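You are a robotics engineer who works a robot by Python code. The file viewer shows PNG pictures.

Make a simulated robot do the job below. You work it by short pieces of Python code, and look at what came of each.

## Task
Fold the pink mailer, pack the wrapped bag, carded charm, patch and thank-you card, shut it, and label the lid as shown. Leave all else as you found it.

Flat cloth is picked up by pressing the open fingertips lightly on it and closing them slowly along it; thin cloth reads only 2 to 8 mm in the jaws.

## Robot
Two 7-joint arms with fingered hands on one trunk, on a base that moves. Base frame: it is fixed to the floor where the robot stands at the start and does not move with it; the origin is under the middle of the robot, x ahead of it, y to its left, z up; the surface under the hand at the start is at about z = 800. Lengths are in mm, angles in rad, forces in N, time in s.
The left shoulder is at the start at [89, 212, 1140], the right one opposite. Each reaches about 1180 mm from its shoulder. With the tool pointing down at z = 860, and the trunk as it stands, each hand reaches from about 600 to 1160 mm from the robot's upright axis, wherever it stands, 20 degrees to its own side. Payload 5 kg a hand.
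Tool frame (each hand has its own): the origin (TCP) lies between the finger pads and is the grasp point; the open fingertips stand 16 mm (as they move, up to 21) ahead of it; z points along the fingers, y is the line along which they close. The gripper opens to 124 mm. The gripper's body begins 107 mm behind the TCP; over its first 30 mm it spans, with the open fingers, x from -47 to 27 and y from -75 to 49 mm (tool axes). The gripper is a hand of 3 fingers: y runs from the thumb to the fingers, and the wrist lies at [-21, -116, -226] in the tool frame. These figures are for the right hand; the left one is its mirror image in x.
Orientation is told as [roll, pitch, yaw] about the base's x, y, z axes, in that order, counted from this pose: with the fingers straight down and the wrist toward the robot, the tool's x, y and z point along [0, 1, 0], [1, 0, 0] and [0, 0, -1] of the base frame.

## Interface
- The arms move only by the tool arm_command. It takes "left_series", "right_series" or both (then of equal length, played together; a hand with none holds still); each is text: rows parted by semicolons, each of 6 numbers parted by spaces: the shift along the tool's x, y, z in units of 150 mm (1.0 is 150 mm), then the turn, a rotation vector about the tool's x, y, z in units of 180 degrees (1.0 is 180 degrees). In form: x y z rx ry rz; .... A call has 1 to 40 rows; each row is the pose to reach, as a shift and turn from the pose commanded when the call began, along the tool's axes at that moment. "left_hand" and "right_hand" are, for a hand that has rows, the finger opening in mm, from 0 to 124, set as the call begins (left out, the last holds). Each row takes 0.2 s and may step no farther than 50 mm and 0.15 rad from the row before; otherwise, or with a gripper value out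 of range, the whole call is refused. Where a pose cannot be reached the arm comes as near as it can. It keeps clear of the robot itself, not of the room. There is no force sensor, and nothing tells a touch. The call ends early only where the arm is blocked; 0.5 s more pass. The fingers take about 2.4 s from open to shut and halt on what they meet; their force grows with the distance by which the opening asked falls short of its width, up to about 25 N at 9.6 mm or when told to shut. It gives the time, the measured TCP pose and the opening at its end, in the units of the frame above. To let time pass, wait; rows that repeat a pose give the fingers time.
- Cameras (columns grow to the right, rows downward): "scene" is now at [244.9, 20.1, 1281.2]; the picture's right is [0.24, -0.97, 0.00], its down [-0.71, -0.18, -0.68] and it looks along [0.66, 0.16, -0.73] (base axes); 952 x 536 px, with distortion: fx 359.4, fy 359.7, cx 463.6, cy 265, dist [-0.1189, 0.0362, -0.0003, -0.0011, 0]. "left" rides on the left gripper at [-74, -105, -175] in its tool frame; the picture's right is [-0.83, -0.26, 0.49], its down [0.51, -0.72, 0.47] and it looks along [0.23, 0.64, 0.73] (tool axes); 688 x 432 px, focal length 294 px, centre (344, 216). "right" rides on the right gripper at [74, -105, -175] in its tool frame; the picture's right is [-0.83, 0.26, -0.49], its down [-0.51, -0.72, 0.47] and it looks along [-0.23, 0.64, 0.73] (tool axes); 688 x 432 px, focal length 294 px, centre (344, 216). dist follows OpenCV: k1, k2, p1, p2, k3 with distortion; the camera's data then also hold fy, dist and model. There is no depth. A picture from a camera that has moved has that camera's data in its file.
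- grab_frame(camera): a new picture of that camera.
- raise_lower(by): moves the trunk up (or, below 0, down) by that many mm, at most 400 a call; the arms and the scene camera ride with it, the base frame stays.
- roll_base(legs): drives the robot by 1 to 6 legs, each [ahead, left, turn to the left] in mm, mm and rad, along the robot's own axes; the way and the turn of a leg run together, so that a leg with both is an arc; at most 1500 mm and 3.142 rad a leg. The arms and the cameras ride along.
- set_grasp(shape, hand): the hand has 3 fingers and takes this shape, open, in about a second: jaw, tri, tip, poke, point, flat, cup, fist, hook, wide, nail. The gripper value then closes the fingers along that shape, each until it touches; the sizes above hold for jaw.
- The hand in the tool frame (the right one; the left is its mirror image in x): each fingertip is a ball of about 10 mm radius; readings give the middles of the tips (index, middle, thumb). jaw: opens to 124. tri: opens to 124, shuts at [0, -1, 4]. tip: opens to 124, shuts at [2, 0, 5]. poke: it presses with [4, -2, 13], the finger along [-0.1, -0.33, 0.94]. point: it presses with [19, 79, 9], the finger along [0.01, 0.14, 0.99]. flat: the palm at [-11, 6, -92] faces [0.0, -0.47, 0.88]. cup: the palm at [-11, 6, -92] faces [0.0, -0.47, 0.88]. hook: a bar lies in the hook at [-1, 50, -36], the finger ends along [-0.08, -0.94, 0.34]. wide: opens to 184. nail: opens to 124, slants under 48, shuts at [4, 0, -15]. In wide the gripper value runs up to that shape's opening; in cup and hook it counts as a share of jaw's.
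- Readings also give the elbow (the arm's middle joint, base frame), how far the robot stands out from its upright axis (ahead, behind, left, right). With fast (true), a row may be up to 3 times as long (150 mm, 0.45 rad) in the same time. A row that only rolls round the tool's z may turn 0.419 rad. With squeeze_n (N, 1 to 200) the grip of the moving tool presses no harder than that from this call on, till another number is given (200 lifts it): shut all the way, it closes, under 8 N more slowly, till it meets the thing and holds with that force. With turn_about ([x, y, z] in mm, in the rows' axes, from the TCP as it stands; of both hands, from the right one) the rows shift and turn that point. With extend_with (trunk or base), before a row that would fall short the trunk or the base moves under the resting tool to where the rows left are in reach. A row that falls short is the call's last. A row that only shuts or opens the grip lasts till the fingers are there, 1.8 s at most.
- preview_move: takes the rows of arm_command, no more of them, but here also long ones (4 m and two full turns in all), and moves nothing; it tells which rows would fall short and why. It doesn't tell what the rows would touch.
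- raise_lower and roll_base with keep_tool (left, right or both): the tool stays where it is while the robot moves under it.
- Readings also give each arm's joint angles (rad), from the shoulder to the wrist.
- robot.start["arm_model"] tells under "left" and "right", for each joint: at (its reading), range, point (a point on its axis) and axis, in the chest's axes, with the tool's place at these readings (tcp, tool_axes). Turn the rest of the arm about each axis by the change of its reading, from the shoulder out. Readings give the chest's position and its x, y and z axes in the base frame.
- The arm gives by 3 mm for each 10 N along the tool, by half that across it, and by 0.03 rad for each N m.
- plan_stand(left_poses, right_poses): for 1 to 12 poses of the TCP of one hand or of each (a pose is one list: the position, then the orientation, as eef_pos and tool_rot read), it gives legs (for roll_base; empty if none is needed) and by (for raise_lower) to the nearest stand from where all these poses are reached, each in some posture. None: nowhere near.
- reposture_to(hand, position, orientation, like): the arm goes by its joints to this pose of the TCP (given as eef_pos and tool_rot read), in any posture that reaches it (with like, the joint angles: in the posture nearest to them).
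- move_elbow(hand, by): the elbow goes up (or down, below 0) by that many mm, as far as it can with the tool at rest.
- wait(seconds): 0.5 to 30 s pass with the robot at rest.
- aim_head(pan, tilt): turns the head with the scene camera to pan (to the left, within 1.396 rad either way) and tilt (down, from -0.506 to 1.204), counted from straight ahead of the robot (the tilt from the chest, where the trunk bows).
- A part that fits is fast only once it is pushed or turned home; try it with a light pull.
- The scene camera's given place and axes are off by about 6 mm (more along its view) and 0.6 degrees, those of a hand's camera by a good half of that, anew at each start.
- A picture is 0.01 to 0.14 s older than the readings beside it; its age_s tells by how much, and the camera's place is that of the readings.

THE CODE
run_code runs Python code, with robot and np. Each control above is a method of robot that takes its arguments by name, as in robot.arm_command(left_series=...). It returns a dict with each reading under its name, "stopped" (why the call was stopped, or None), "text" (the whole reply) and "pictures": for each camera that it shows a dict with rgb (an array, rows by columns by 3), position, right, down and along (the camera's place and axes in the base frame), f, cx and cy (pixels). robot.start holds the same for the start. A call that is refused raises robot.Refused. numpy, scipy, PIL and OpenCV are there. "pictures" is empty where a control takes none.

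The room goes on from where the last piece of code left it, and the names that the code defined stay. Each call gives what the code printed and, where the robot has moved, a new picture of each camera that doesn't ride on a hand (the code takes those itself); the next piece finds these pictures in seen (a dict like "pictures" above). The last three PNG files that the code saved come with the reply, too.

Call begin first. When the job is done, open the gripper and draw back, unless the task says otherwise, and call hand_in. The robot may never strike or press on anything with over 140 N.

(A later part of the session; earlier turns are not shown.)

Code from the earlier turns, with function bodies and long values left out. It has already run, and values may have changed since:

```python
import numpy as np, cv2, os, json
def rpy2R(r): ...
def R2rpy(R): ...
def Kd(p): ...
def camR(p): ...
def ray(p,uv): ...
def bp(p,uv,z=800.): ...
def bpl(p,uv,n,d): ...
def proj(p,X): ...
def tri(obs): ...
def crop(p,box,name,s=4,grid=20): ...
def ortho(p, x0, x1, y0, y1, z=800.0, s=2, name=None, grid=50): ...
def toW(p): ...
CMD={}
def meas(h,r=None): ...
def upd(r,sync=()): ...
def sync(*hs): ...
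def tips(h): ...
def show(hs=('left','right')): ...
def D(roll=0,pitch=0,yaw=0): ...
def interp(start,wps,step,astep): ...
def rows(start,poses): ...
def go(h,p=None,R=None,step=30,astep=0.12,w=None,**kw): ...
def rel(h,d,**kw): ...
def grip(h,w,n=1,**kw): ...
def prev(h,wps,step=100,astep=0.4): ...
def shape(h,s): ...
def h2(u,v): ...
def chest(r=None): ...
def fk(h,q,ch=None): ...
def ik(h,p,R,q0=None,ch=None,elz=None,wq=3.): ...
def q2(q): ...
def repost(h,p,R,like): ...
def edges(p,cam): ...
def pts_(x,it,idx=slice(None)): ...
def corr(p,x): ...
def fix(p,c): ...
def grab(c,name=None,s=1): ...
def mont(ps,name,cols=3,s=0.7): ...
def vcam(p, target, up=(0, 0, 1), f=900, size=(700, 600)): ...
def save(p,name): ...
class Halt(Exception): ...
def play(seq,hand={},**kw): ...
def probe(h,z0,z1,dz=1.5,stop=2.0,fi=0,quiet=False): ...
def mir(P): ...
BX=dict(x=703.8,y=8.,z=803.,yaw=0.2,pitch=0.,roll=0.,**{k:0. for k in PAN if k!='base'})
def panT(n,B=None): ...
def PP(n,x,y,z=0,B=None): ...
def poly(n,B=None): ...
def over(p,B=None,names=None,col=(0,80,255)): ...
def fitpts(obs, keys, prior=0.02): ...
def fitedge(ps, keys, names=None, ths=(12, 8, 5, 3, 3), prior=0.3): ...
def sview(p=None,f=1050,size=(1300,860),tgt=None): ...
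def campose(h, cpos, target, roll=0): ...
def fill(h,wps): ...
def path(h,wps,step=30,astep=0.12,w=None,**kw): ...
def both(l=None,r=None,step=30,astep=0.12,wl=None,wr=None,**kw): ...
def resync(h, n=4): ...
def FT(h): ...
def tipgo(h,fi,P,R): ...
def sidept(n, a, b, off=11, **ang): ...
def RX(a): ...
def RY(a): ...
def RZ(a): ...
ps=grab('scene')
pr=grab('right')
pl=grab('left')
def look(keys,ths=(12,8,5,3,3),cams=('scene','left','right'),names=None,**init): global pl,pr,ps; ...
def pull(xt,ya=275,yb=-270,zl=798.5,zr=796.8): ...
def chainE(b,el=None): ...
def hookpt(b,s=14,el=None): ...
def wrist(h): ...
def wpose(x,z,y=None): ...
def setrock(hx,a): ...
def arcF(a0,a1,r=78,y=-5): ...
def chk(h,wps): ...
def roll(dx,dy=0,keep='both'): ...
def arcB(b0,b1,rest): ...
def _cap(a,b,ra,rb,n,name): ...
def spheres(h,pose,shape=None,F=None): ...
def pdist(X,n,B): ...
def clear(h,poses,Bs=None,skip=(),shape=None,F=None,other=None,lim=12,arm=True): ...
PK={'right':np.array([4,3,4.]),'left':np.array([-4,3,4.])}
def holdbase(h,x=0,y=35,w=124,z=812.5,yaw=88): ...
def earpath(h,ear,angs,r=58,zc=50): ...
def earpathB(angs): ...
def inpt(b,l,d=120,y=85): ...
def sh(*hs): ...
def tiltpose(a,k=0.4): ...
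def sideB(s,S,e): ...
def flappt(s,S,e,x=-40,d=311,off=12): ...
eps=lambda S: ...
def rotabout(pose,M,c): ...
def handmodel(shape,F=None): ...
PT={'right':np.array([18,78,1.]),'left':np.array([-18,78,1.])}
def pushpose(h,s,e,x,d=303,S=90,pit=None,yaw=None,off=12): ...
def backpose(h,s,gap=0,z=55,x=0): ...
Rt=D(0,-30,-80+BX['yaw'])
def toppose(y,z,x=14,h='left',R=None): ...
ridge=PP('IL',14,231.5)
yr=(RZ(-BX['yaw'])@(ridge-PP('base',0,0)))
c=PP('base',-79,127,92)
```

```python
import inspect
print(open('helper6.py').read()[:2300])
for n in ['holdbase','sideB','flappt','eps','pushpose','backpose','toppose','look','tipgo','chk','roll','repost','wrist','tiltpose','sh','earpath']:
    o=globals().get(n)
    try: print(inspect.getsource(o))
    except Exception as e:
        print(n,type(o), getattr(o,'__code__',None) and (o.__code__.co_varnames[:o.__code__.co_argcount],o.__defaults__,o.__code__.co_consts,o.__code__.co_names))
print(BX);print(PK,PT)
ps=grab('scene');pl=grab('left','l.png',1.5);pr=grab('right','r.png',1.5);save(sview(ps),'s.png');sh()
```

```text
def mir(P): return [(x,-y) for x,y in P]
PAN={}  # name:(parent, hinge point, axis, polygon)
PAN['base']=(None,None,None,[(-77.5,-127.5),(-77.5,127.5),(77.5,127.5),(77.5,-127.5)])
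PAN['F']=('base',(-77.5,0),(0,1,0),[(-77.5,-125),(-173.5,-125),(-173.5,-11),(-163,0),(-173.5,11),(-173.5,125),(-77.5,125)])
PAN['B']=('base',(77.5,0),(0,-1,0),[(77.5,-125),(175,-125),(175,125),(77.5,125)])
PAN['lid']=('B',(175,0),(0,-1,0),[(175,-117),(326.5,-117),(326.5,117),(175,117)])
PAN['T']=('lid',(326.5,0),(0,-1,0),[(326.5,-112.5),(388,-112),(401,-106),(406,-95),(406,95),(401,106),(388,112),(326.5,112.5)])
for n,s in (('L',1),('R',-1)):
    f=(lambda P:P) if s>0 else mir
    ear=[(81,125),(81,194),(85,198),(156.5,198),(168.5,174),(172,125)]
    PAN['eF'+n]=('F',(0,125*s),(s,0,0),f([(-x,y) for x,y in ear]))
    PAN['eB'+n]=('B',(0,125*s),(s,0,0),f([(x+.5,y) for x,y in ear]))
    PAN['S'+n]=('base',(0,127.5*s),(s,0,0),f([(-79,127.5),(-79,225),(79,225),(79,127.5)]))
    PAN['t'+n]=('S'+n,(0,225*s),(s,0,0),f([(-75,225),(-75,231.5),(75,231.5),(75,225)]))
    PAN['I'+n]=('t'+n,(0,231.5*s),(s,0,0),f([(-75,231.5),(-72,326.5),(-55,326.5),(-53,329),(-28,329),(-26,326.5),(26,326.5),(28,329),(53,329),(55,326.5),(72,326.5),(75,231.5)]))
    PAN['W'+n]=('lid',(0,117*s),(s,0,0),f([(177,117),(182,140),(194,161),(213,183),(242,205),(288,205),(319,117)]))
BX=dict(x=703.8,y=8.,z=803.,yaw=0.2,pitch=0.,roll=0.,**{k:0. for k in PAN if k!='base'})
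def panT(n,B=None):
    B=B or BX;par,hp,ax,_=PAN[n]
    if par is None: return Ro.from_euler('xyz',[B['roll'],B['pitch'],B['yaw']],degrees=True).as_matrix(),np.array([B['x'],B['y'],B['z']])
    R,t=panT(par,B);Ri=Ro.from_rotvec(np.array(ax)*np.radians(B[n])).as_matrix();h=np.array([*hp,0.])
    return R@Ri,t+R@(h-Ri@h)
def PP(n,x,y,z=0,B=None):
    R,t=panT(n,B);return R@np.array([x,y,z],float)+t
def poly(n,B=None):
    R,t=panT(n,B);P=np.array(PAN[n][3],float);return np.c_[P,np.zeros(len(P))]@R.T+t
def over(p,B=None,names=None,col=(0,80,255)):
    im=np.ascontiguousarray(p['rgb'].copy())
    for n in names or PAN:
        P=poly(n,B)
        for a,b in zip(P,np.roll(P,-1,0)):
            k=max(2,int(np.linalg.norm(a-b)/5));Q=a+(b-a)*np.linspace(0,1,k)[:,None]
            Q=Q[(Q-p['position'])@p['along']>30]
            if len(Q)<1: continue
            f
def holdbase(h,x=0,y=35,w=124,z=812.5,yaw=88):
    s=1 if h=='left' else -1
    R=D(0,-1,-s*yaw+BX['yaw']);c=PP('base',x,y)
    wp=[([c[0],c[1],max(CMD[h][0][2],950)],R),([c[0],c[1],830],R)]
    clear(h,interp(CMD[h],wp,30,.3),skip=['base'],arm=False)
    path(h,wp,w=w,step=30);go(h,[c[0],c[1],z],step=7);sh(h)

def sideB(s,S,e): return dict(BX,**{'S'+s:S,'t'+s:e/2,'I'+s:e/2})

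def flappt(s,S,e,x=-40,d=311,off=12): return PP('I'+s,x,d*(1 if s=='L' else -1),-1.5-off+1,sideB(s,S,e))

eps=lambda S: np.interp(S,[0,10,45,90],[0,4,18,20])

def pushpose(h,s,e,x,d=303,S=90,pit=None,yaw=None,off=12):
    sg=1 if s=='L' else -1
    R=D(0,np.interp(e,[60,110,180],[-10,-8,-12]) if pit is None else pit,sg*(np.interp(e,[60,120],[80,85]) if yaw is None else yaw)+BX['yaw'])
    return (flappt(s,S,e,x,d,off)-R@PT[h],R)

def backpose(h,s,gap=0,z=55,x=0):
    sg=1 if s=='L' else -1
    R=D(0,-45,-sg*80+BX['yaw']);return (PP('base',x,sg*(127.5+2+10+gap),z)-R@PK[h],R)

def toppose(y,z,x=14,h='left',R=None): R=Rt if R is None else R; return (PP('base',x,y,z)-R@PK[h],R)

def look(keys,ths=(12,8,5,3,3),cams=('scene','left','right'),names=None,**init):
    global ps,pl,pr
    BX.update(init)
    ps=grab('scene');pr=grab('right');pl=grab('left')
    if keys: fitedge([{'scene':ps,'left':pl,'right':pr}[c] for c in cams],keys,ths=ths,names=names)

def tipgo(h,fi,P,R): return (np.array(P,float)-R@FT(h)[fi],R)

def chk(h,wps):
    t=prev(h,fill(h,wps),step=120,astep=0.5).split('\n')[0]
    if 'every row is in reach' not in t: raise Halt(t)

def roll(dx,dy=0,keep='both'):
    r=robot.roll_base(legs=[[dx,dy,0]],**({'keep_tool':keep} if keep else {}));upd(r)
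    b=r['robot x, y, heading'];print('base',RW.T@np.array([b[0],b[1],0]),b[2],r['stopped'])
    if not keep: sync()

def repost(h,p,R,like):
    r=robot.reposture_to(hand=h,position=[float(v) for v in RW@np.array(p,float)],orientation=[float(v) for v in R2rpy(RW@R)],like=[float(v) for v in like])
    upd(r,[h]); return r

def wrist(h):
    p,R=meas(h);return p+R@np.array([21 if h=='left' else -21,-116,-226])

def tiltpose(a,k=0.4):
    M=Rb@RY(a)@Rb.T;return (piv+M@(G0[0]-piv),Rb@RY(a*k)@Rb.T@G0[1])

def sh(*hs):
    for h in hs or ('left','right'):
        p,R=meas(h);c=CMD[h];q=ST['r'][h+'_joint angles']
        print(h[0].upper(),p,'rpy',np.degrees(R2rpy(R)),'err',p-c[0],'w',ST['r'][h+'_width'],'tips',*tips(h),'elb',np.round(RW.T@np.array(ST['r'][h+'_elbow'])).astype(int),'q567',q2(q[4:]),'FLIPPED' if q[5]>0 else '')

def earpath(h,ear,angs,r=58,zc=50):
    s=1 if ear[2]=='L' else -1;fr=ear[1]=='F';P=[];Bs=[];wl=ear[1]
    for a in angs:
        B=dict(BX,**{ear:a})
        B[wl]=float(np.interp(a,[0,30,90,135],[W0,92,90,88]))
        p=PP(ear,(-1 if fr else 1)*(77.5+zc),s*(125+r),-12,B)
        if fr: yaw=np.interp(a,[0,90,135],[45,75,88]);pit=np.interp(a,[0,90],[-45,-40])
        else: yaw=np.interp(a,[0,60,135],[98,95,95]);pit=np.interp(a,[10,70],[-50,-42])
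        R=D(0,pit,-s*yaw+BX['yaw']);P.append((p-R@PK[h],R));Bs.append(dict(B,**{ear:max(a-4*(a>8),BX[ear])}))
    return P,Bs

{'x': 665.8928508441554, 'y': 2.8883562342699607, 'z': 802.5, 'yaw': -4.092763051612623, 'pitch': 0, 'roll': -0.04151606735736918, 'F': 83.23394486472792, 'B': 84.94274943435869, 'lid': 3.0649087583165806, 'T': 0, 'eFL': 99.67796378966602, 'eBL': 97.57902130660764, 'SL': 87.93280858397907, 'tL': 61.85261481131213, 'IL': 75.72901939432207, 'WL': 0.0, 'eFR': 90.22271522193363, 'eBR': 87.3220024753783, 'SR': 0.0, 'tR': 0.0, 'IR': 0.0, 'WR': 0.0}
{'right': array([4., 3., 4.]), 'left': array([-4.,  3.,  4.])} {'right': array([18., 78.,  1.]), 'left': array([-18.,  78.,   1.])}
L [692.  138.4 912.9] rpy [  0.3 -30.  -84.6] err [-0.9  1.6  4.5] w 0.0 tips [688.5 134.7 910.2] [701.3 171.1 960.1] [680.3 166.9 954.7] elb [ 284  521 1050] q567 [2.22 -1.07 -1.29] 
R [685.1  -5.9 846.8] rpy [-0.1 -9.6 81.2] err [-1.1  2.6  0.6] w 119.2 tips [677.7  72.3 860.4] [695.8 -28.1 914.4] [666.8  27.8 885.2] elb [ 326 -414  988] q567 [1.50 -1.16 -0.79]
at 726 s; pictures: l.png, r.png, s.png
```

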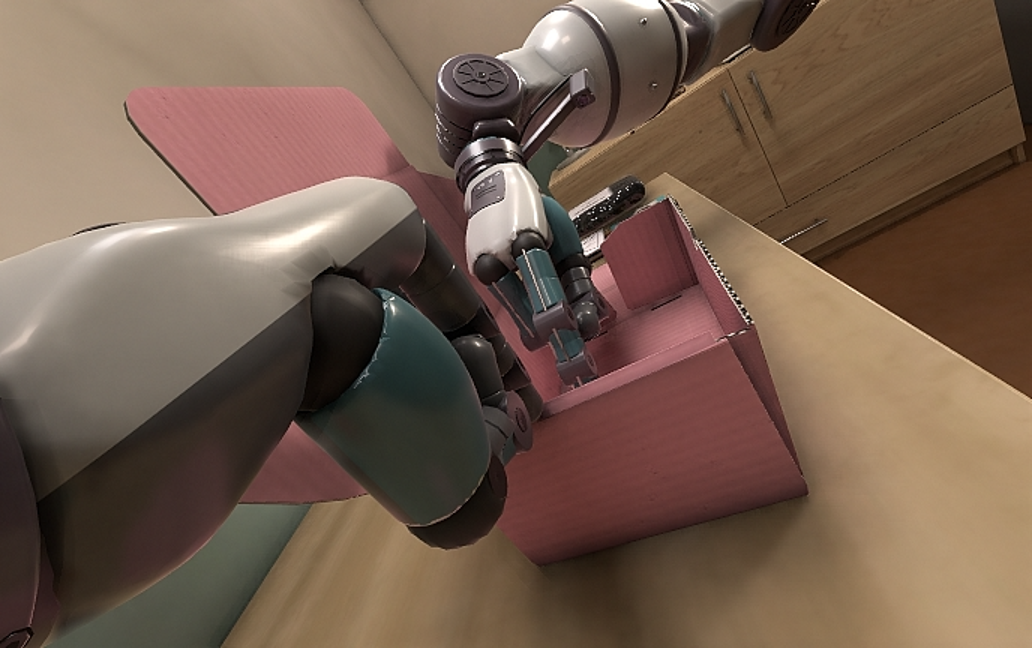

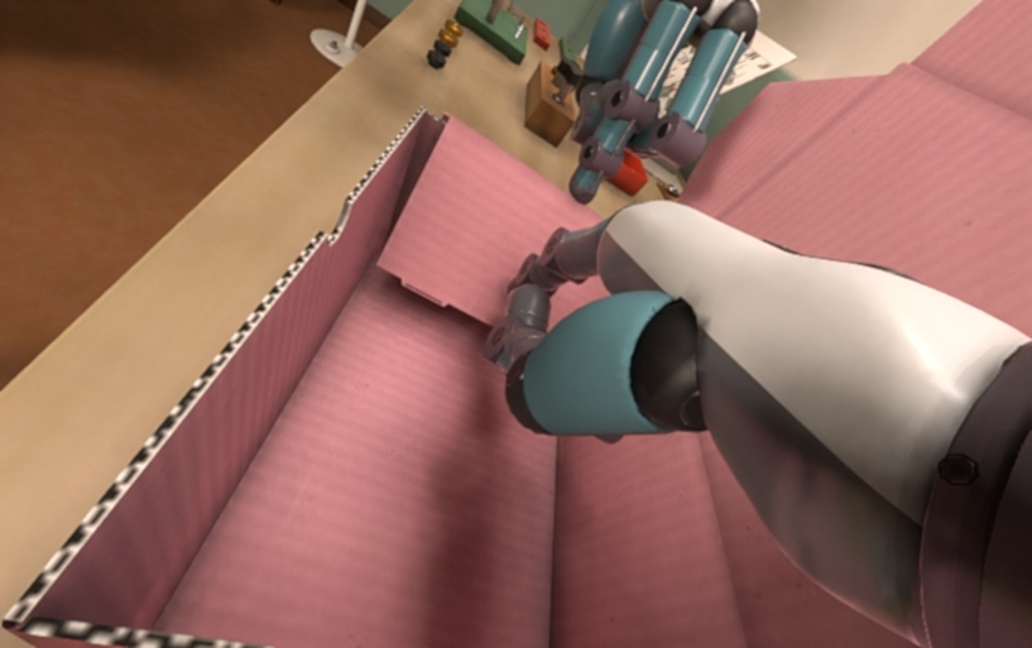

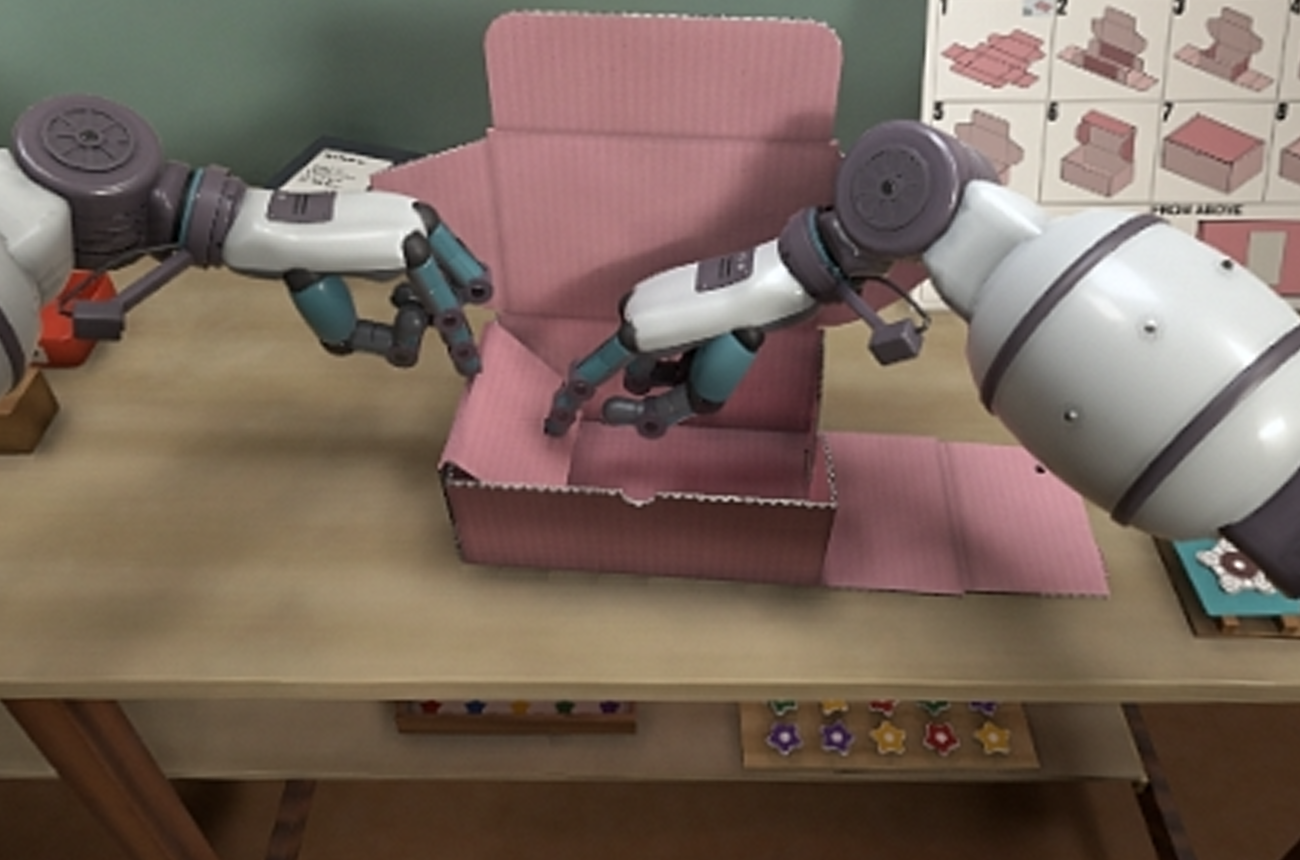

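```python
for e in (146,154,161,167):
    go('right',*pushpose('right','L',e,14,off=13),step=8)
    print(e);sh()
ps=grab('scene');pl=grab('left','l.png',1.5);pr=grab('right','r.png',1.5);save(sview(ps),'s.png')
```

```text
146
L [695.2 137.6 913.7] rpy [  0.3 -30.  -84.6] err [2.3 0.8 5.3] w 0.0 tips [688.7 139.5 909.1] [704.5 170.2 960.9] [683.5 166.1 955.5] elb [ 286  523 1049] q567 [2.22 -1.07 -1.29] 
R [690.1  -5.3 838.9] rpy [  0.  -10.2  81.2] err [-0.4  1.7  1.4] w 119.2 tips [682.7  72.7 853.3] [700.8 -28.1 906.3] [671.8  28.  877.6] elb [ 328 -411  982] q567 [1.51 -1.15 -0.82] 
154
L [692.1 135.8 911.3] rpy [  0.1 -30.  -84.5] err [-0.8 -1.   2.9] w 0.0 tips [687.  136.8 907.6] [701.6 168.5 958.4] [682.8 164.6 950.9] elb [ 286  519 1049] q567 [2.22 -1.07 -1.29] 
R [689.7   2.9 831. ] rpy [ -0.1 -10.7  81.1] err [-1.4  2.3  1.2] w 119.2 tips [682.4  80.8 846. ] [700.2 -20.5 898.2] [671.3  35.9 870. ] elb [ 327 -408  977] q567 [1.50 -1.13 -0.83] 
161
L [692.  137.5 912.5] rpy [  0.1 -30.  -84.5] err [-0.9  0.7  4.1] w 0.0 tips [687.4 138.3 909.4] [701.5 170.2 959.7] [679.9 164.8 953.9] elb [ 285  521 1047] q567 [2.22 -1.07 -1.29] 
R [689.    9.1 826.4] rpy [ -0.1 -10.7  81.1] err [-2.5  1.1  2.4] w 119.2 tips [681.8  87.  841.4] [699.6 -14.3 893.6] [670.7  42.1 865.4] elb [ 332 -401  977] q567 [1.50 -1.13 -0.83] 
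167
L [692.2 137.7 912.5] rpy [  0.2 -30.  -84.6] err [-0.7  0.9  4.1] w 0.0 tips [687.  139.8 908.3] [701.6 170.3 959.7] [680.  164.9 953.9] elb [ 285  521 1047] q567 [2.22 -1.07 -1.29] 
R [690.3  16.5 821.5] rpy [  0.1 -11.3  81.1] err [-1.7  1.6  1.7] w 119.2 tips [683.1  94.2 837.4] [700.9  -7.7 888.4] [672.   49.1 860.9] elb [ 326 -393  973] q567 [1.50 -1.12 -0.84]
at 731 s; pictures: scene, l.png, r.png, s.png
```

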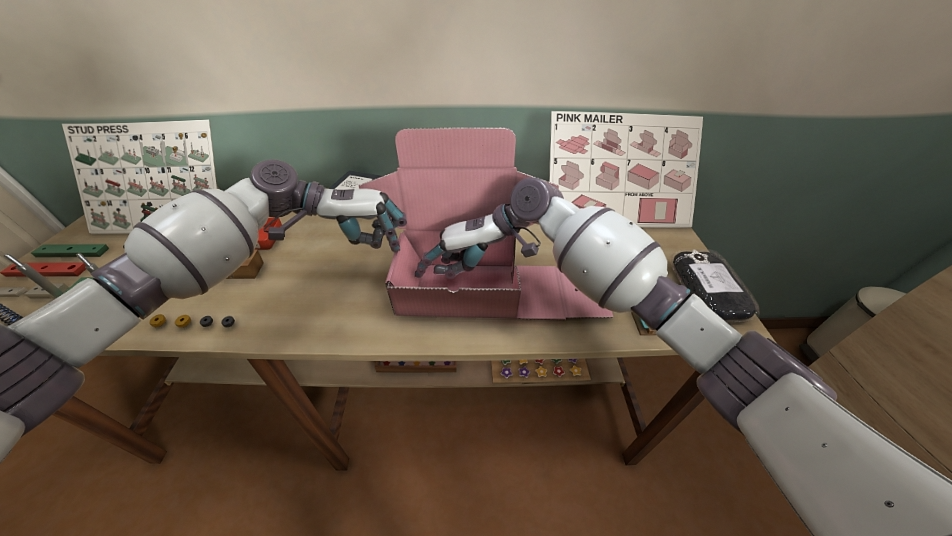

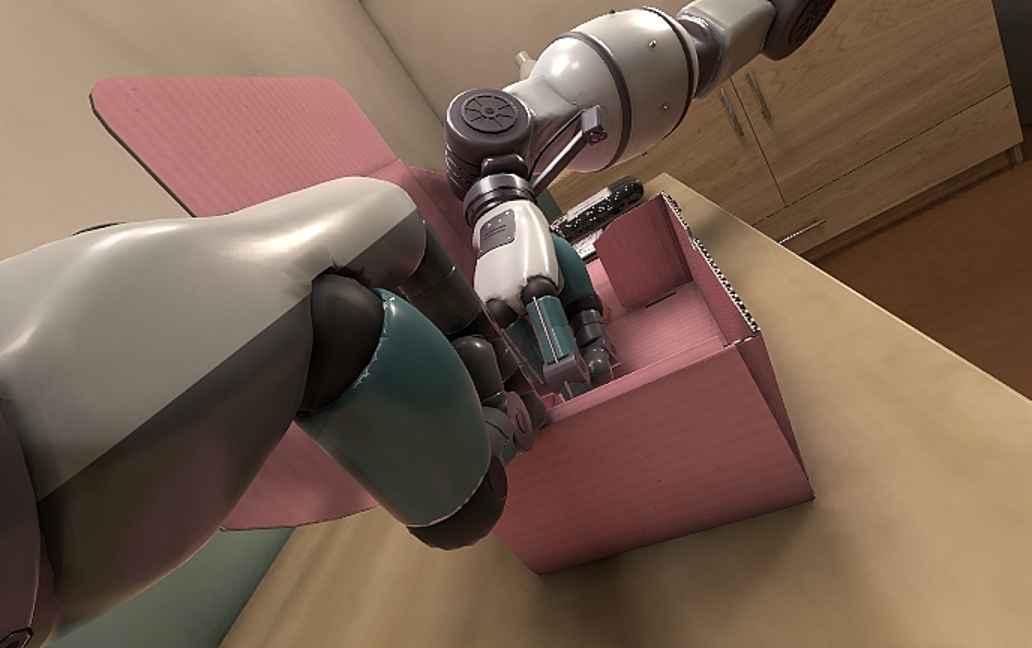

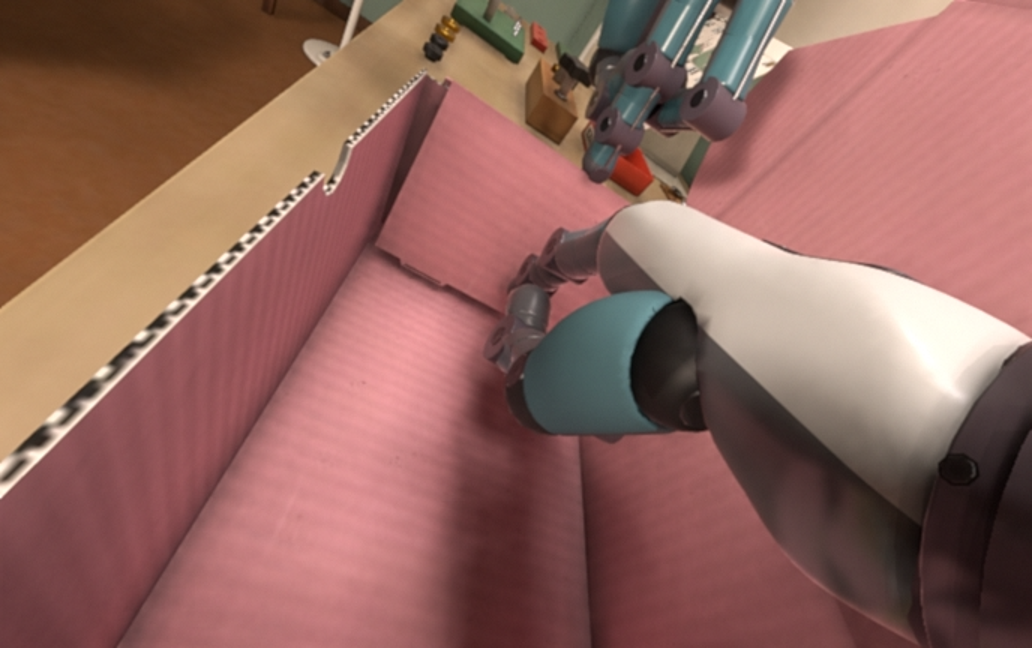

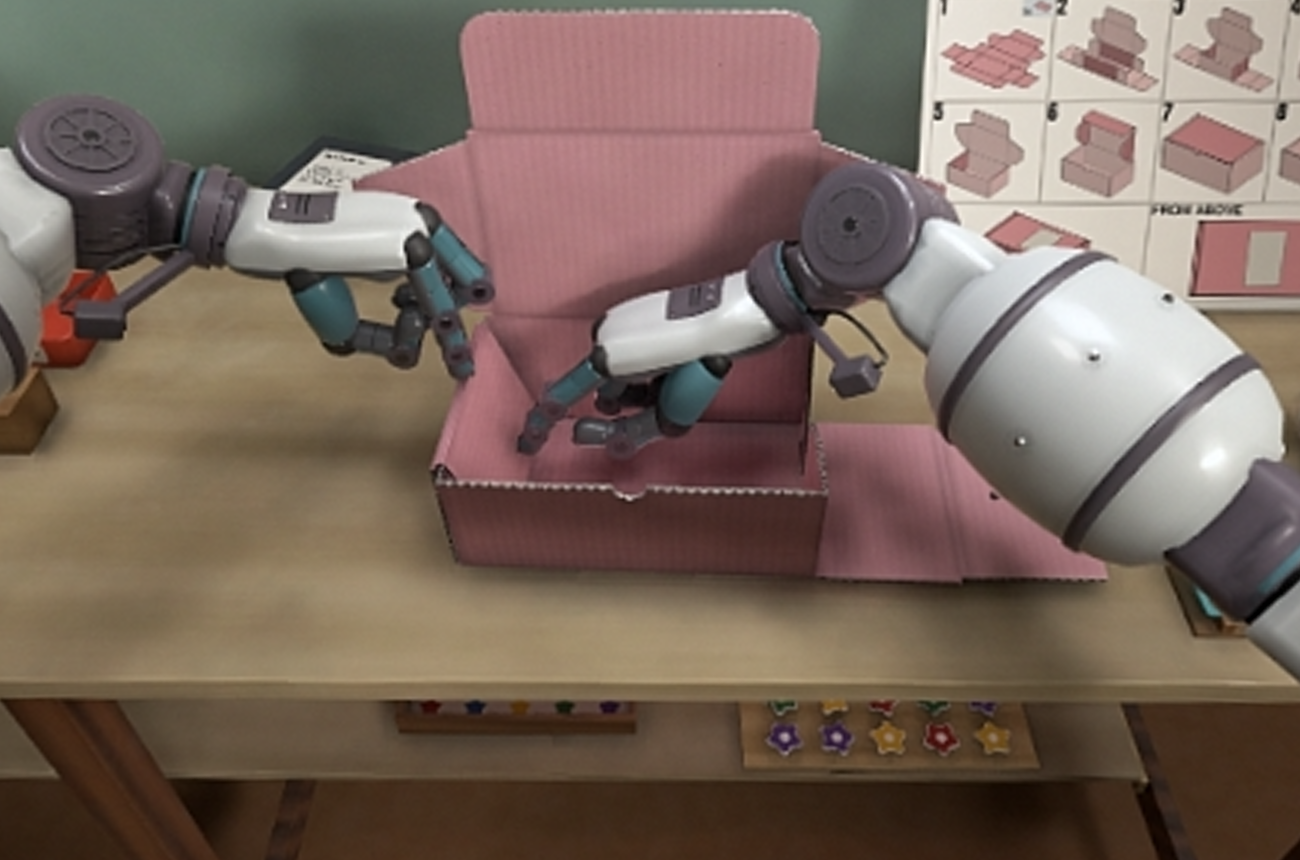

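```python
look(['x','y','yaw','roll','z','F','B','lid','SL','tL','IL'],tL=75,IL=85,roll=-2,yaw=-3,y=8,z=806)
a=over(sview(ps));save(a,'s.png')
save(over(vcam(pr,PP('base',-30,110,40),f=700,size=(900,800))),'r.png')
save(vcam(pl,PP('base',-20,128,90),f=1000,size=(1000,700)),'l.png')
```

```text
{'x': 665.0, 'y': 7.1, 'yaw': -3.2, 'roll': -1.7, 'z': 806.6, 'F': 83.6, 'B': 85.1, 'lid': 3.5, 'SL': 88.2, 'tL': 62.4, 'IL': 96.3} n 783 med 0.61
at 731 s; pictures: s.png, r.png, l.png
```

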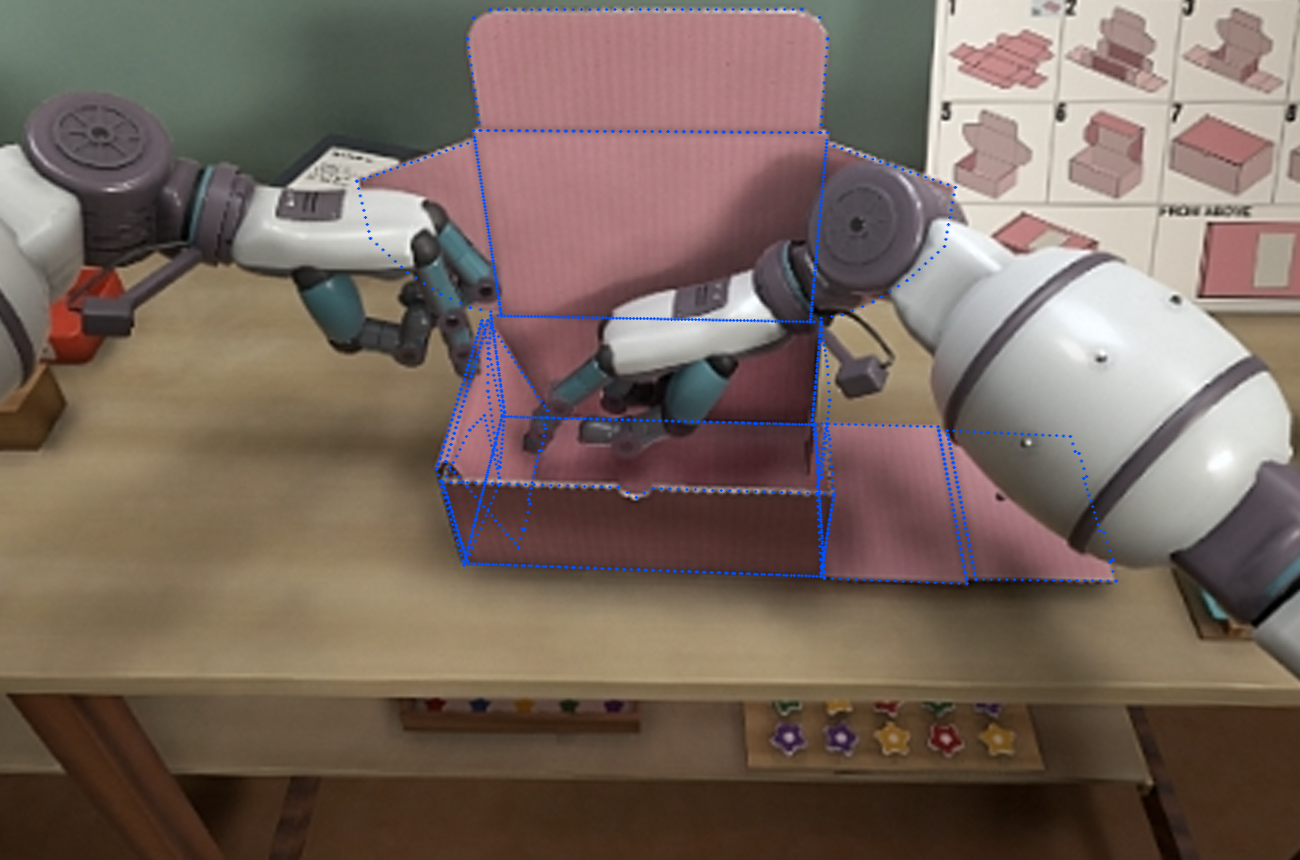

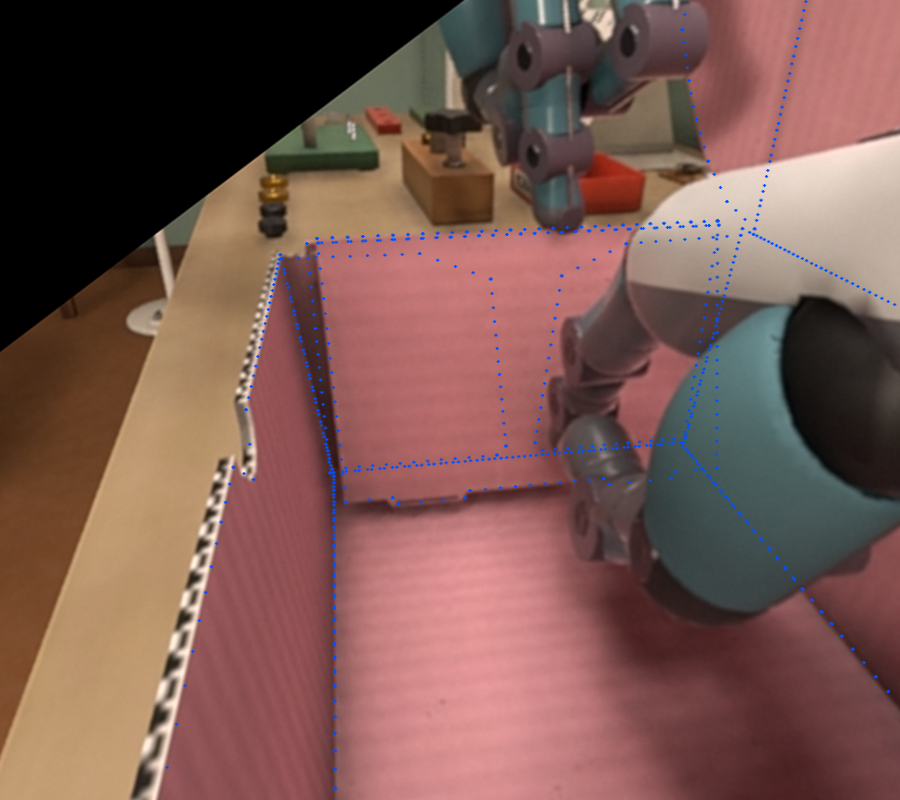

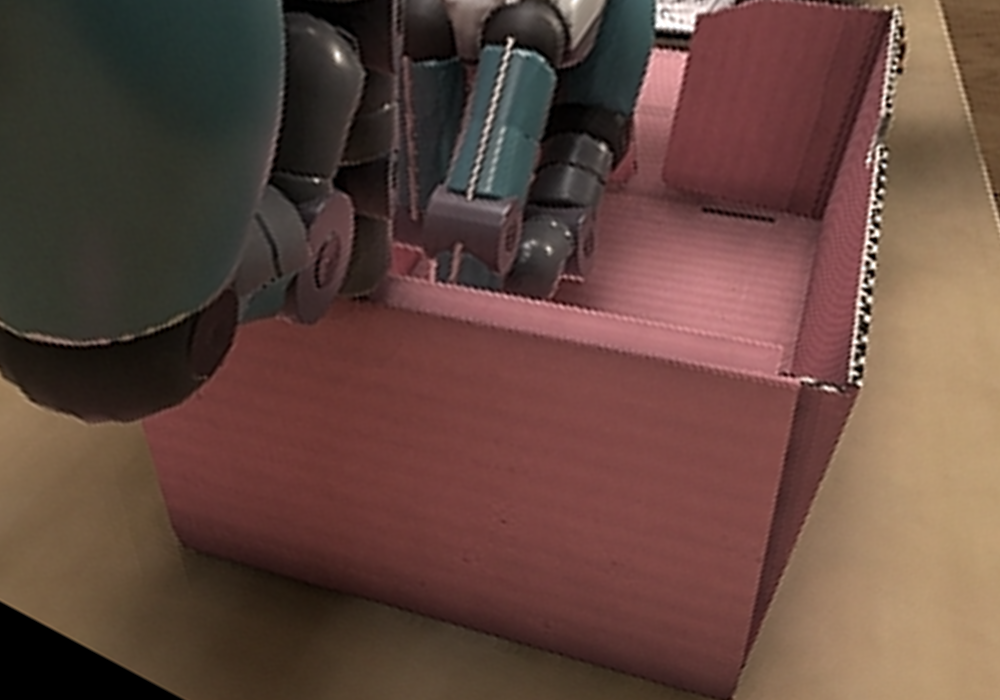

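```python
print(FT('left'),FT('right'))
BX.update(roll=0,z=802.5,y=7.3)
both(l=[toppose(128,111)],r=[pushpose('right','L',148,14,off=13)],step=6)
go('left',*toppose(123.5,114),step=4);sh()
look(['x','y','yaw','roll','z','F','B','lid','SL','tL','IL'],IL=85)
v1=vcam(pr,PP('base',-30,120,80),f=1100,size=(650,500));w1=vcam(pl,PP('base',-30,128,95),f=1200,size=(650,500))
for z in (110,107,104,101):
    go('left',*toppose(123.5,z),step=4);sh('left');print(FT('left')[0])
look(['x','y','yaw','roll','z','F','B','lid','SL','tL','IL'])
v2=vcam(pr,PP('base',-30,120,80),f=1100,size=(650,500));w2=vcam(pl,PP('base',-30,128,95),f=1200,size=(650,500))
mont([v1,w1,v2,w2],'m.png',2,1);save(sview(ps),'s.png')
```

```text
[[ -5.   -4.3   2.3]
 [ 12.6  -3.8 -56.6]
 [ -9.4  -3.8 -50. ]] [[ 19.2  77.3  -0.7]
 [-14.1  -8.7 -70. ]
 [ 23.2  36.5 -32.8]]
L [690.  135.4 916.1] rpy [  0.1 -29.6 -84.4] err [ 0.5  0.6 -2.4] w 0.0 tips [685.3 135.  912.9] [699.4 167.7 963.4] [679.  162.7 957.6] elb [ 285  524 1052] q567 [2.21 -1.06 -1.27] 
R [689.4   1.9 836.3] rpy [ -0.2 -10.4  82.1] err [-0.4  2.3  0.8] w 0.0 tips [681.1  80.6 850. ] [700.3 -21.  903.6] [670.5  34.8 875.1] elb [ 327 -405  981] q567 [1.51 -1.15 -0.84] 
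{'x': 666.3, 'y': 13.3, 'yaw': -1.2, 'roll': -0.2, 'z': 803.2, 'F': 83.7, 'B': 83.7, 'lid': 5.4, 'SL': 87.7, 'tL': 63.6, 'IL': 77.0} n 872 med 0.63
L [686.4 142.2 913.6] rpy [ -0.1 -29.8 -84.3] err [-0.1  0.3 -1.1] w 0.0 tips [681.6 138.2 911.3] [695.9 174.7 960.8] [674.7 169.9 954.8] elb [ 279  528 1049] q567 [2.21 -1.07 -1.28] 
[-5.2  1.9  3.7]
L [686.2 142.  911.7] rpy [ -0.1 -29.8 -84.3] err [-0.3  0.1  0. ] w 0.0 tips [682.3 136.7 909. ] [695.7 174.5 958.9] [674.3 169.7 953.4] elb [ 278  530 1048] q567 [2.21 -1.07 -1.28] 
[-4.4  2.9  4.8]
L [687.2 142.4 910.1] rpy [  0.2 -29.9 -84.5] err [0.7 0.5 1.4] w 0.0 tips [682.5 138.4 907.9] [696.5 174.9 957.3] [675.1 170.1 951.7] elb [ 278  527 1045] q567 [2.21 -1.07 -1.29] 
[-5.1  1.9  3.6]
L [686.3 140.6 909.3] rpy [  0.2 -30.  -84.5] err [-0.2 -1.2  3.6] w 0.0 tips [682.7 135.2 906.5] [695.6 173.3 956.5] [674.2 168.4 950.8] elb [ 280  531 1049] q567 [2.23 -1.06 -1.29] 
[-4.1  3.   4.9]
{'x': 666.5, 'y': 14.7, 'yaw': -1.1, 'roll': -0.8, 'z': 803.7, 'F': 83.8, 'B': 84.5, 'lid': 4.4, 'SL': 87.5, 'tL': 61.8, 'IL': 79.1} n 883 med 0.77
at 737 s; pictures: scene, m.png, s.png
```

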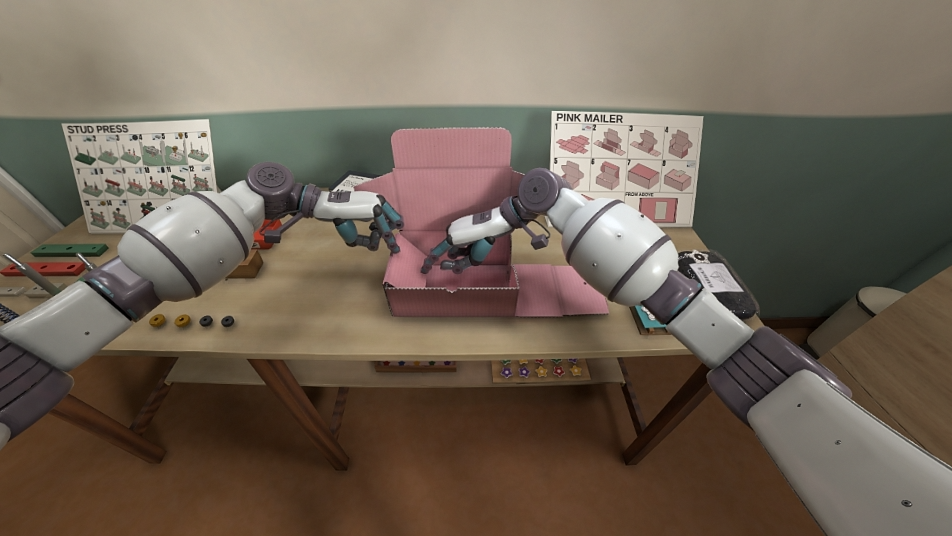

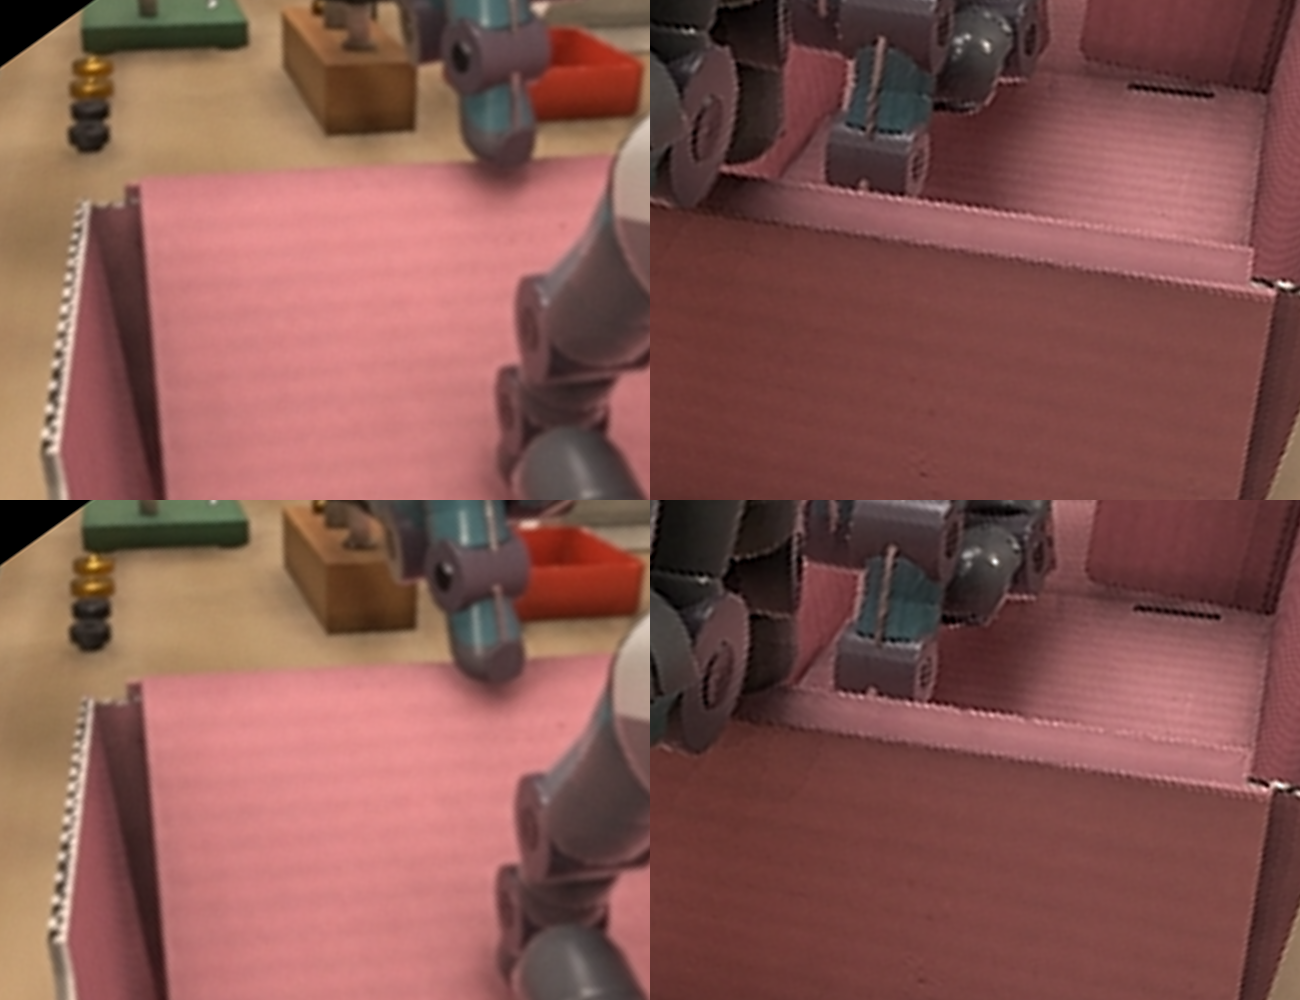

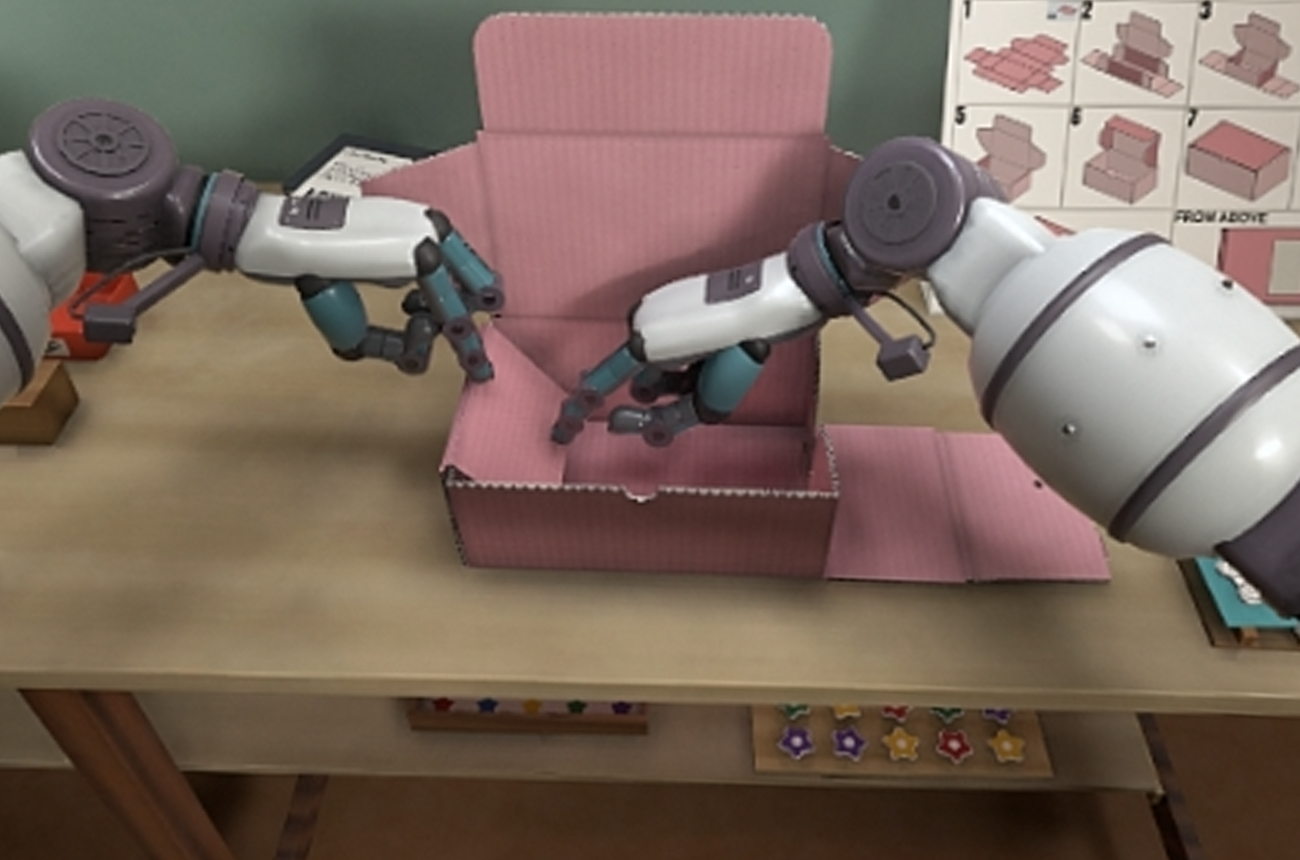

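```python
rel('left',[0,4,25],step=8)
Rv=D(0,-30,-5)
cam=np.array([498,143,935.]);pv=cam-Rv@np.array([-74,-105,-175.]);print(pv)
wp=[([690,215,950],D(0,-30,-60)),([pv[0],pv[1],920],Rv),(pv,Rv)]
clear('left',interp(CMD['left'],wp,20,.2));chk('left',wp)
path('left',wp,step=25);sh()
look(['x','y','yaw','roll','z','F','B','lid','SL','tL','IL'])
save(vcam(pl,PP('base',-78,122,90),f=1500,size=(1000,800)),'m.png');save(pl,'l.png')
```

```text
[682.2 201.2 835.9]
left clear: ok of 14
L [682.5 202.5 835.8] rpy [  0.3 -30.3  -5.4] err [ 0.3  1.4 -0.1] w 0.0 tips [684.7 197.4 832.3] [652.  217.8 882.8] [652.5 196.6 876.2] elb [156 552 950] q567 [-0.02 -0.88 1.07] 
R [688.3   1.  836. ] rpy [ -0.2 -10.4  82.1] err [-1.6  1.4  0.5] w 0.0 tips [679.9  80.  849.6] [699.2 -21.9 903.3] [669.4  33.9 874.8] elb [ 328 -406  982] q567 [1.51 -1.15 -0.84] 
{'x': 666.4, 'y': 18.7, 'yaw': -0.7, 'roll': -0.2, 'z': 802.4, 'F': 83.6, 'B': 85.7, 'lid': 2.1, 'SL': 86.5, 'tL': 23.9, 'IL': 112.2} n 735 med 0.7
at 742 s; pictures: scene, m.png, l.png
```

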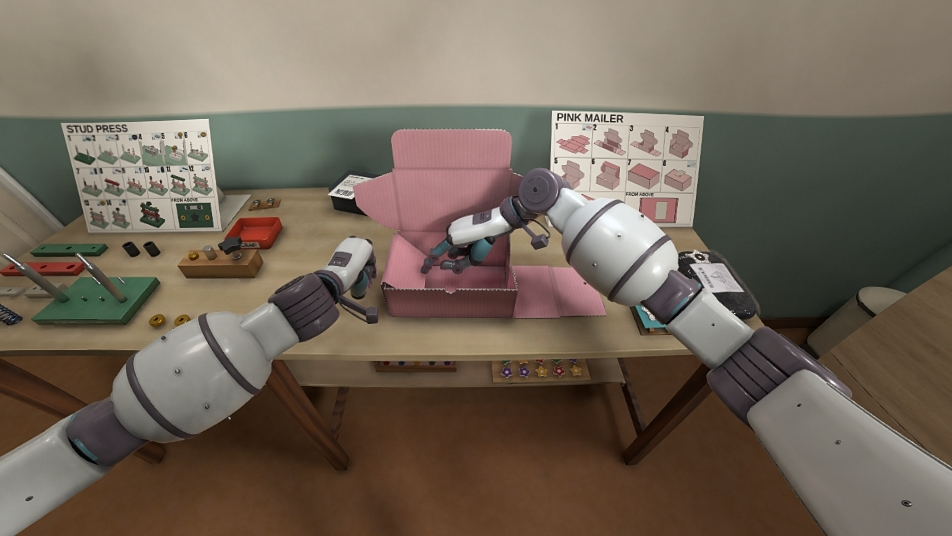

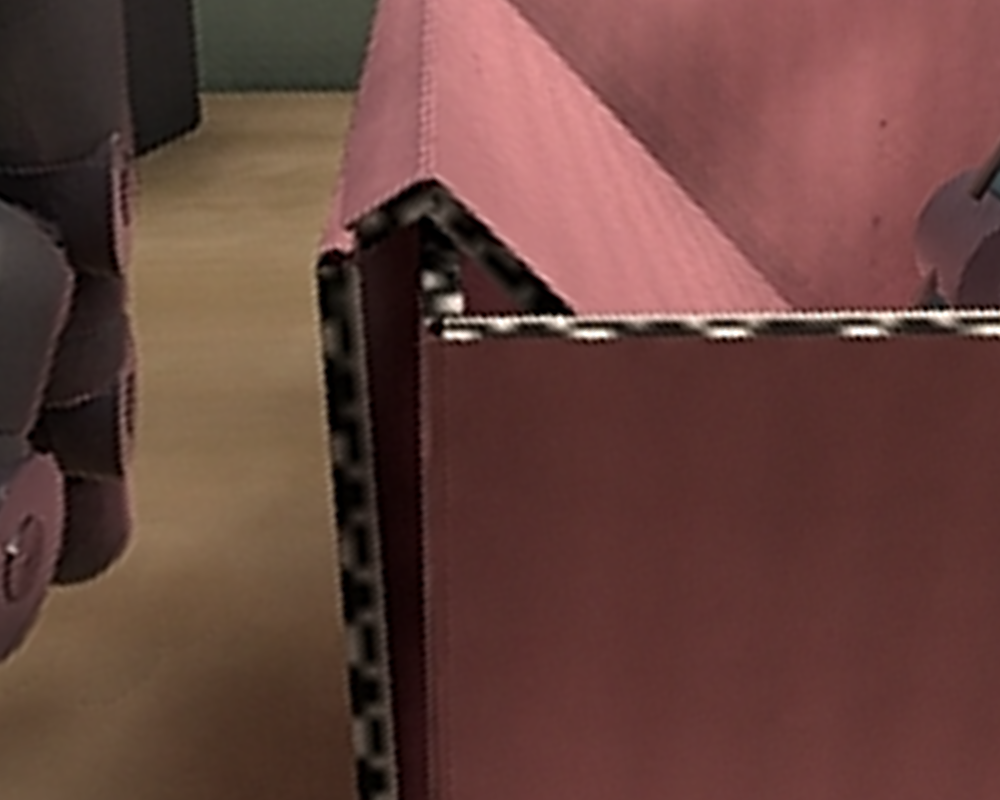

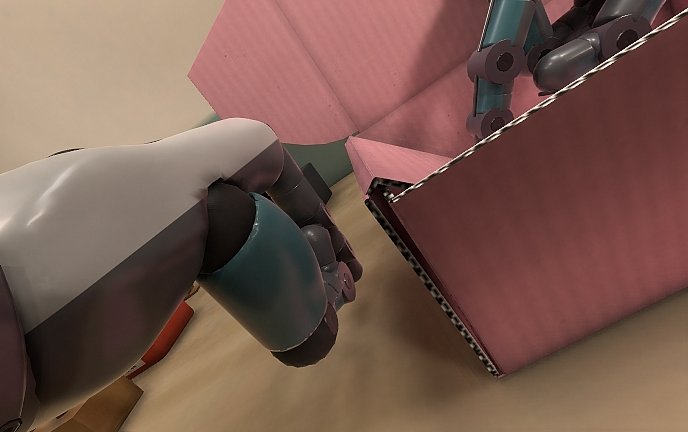

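```python
def toB(X): 
    R,t=panT('base');return (np.array(X)-t)@R
def onx(p,uv,x):
    R,t=panT('base');n=R[:,0];return toB(bpl(p,uv,n,n@t+x))
BX.update(tL=64,IL=73,SL=87.5,roll=0,z=802.3)
v=vcam(pl,PP('base',-78,122,90),f=1500,size=(1000,800))
print(BX)
def back2(gap=0,z=34,x=14,yaw=-20,h='left'):
    sg=1 if h=='left' else -1
    R=D(0,-30,sg*yaw+BX['yaw']);return (PP('base',x,sg*(139.5+gap),z)-R@PK[h],R)
wp=[back2(20),back2(0)]
clear('left',interp(CMD['left'],wp,10,.2));chk('left',wp)
path('left',wp[:1],step=15);path('left',wp[1:],step=5);sh('left')
def prof(s=1,h='left',f=1300,size=(650,500)):
    p=grab(h);return vcam(p,PP('base',-78,122*s,88),f=f,size=size)
def bot(s=1,h='right',f=1200,size=(650,500)):
    p=grab(h);return vcam(p,PP('base',-40,110*s,10),f=f,size=size)
ims=[prof(),bot()]
for e in (158,166):
    go('right',*pushpose('right','L',e,14,off=13),step=6);sh();ims+=[prof(),bot()]
mont(ims,'m.png',2,1)
```

```text
{'x': 666.434172800189, 'y': 18.66972522688529, 'z': 802.3, 'yaw': -0.7353505215643268, 'pitch': 0, 'roll': 0, 'F': 83.581382249249, 'B': 85.72011295328191, 'lid': 2.142908011337432, 'T': 0, 'eFL': 99.67796378966602, 'eBL': 97.57902130660764, 'SL': 87.5, 'tL': 64, 'IL': 73, 'WL': 0.0, 'eFR': 90.22271522193363, 'eBR': 87.3220024753783, 'SR': 0.0, 'tR': 0.0, 'IR': 0.0, 'WR': 0.0}
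left clear: t0/SL -8@3, i1/SL -4@3, i2/SL -4@3, i2/tL -4@3, i0/SL -2@3, i2/IL 1@3, i1/tL 5@3, m1/SL 8@3, t1/SL 8@3, m1/tL 9@3, t0/eFL 9@3, i1/IL 10@3 of 4
L [680.4 163.2 837.6] rpy [ -0.  -30.2 -20.9] err [ 1.1 -0.1 -0.7] w 0.0 tips [681.1 157.7 834.1] [655.3 186.3 884.6] [650.  165.7 878. ] elb [172 566 986] q567 [0.18 -0.62 0.91] 
L [680.4 163.1 837.7] rpy [ -0.  -30.2 -20.9] err [ 1.1 -0.2 -0.6] w 0.0 tips [681.1 157.6 834.2] [655.2 186.2 884.7] [650.  165.6 878.1] elb [172 566 986] q567 [0.18 -0.62 0.91] 
R [689.8  24.4 827. ] rpy [  0.  -10.9  84.1] err [-1.9  2.4  0.8] w 118.9 tips [678.4 100.1 841.7] [701.6   1.3 894.1] [669.8  56.3 866.1] elb [ 333 -385  977] q567 [1.52 -1.15 -0.88] 
L [680.4 163.1 837.7] rpy [ -0.  -30.2 -20.9] err [ 1.1 -0.2 -0.6] w 0.0 tips [681.1 157.6 834.2] [655.2 186.2 884.7] [650.  165.6 878.1] elb [172 566 986] q567 [0.18 -0.62 0.91] 
R [690.9  30.9 820.9] rpy [  0.  -10.9  84.2] err [-1.  -0.1  0.6] w 118.9 tips [680.9 108.4 835.5] [702.7   7.8 888. ] [670.8  62.8 860. ] elb [ 336 -380  976] q567 [1.52 -1.14 -0.88]
at 747 s; pictures: scene, m.png
```

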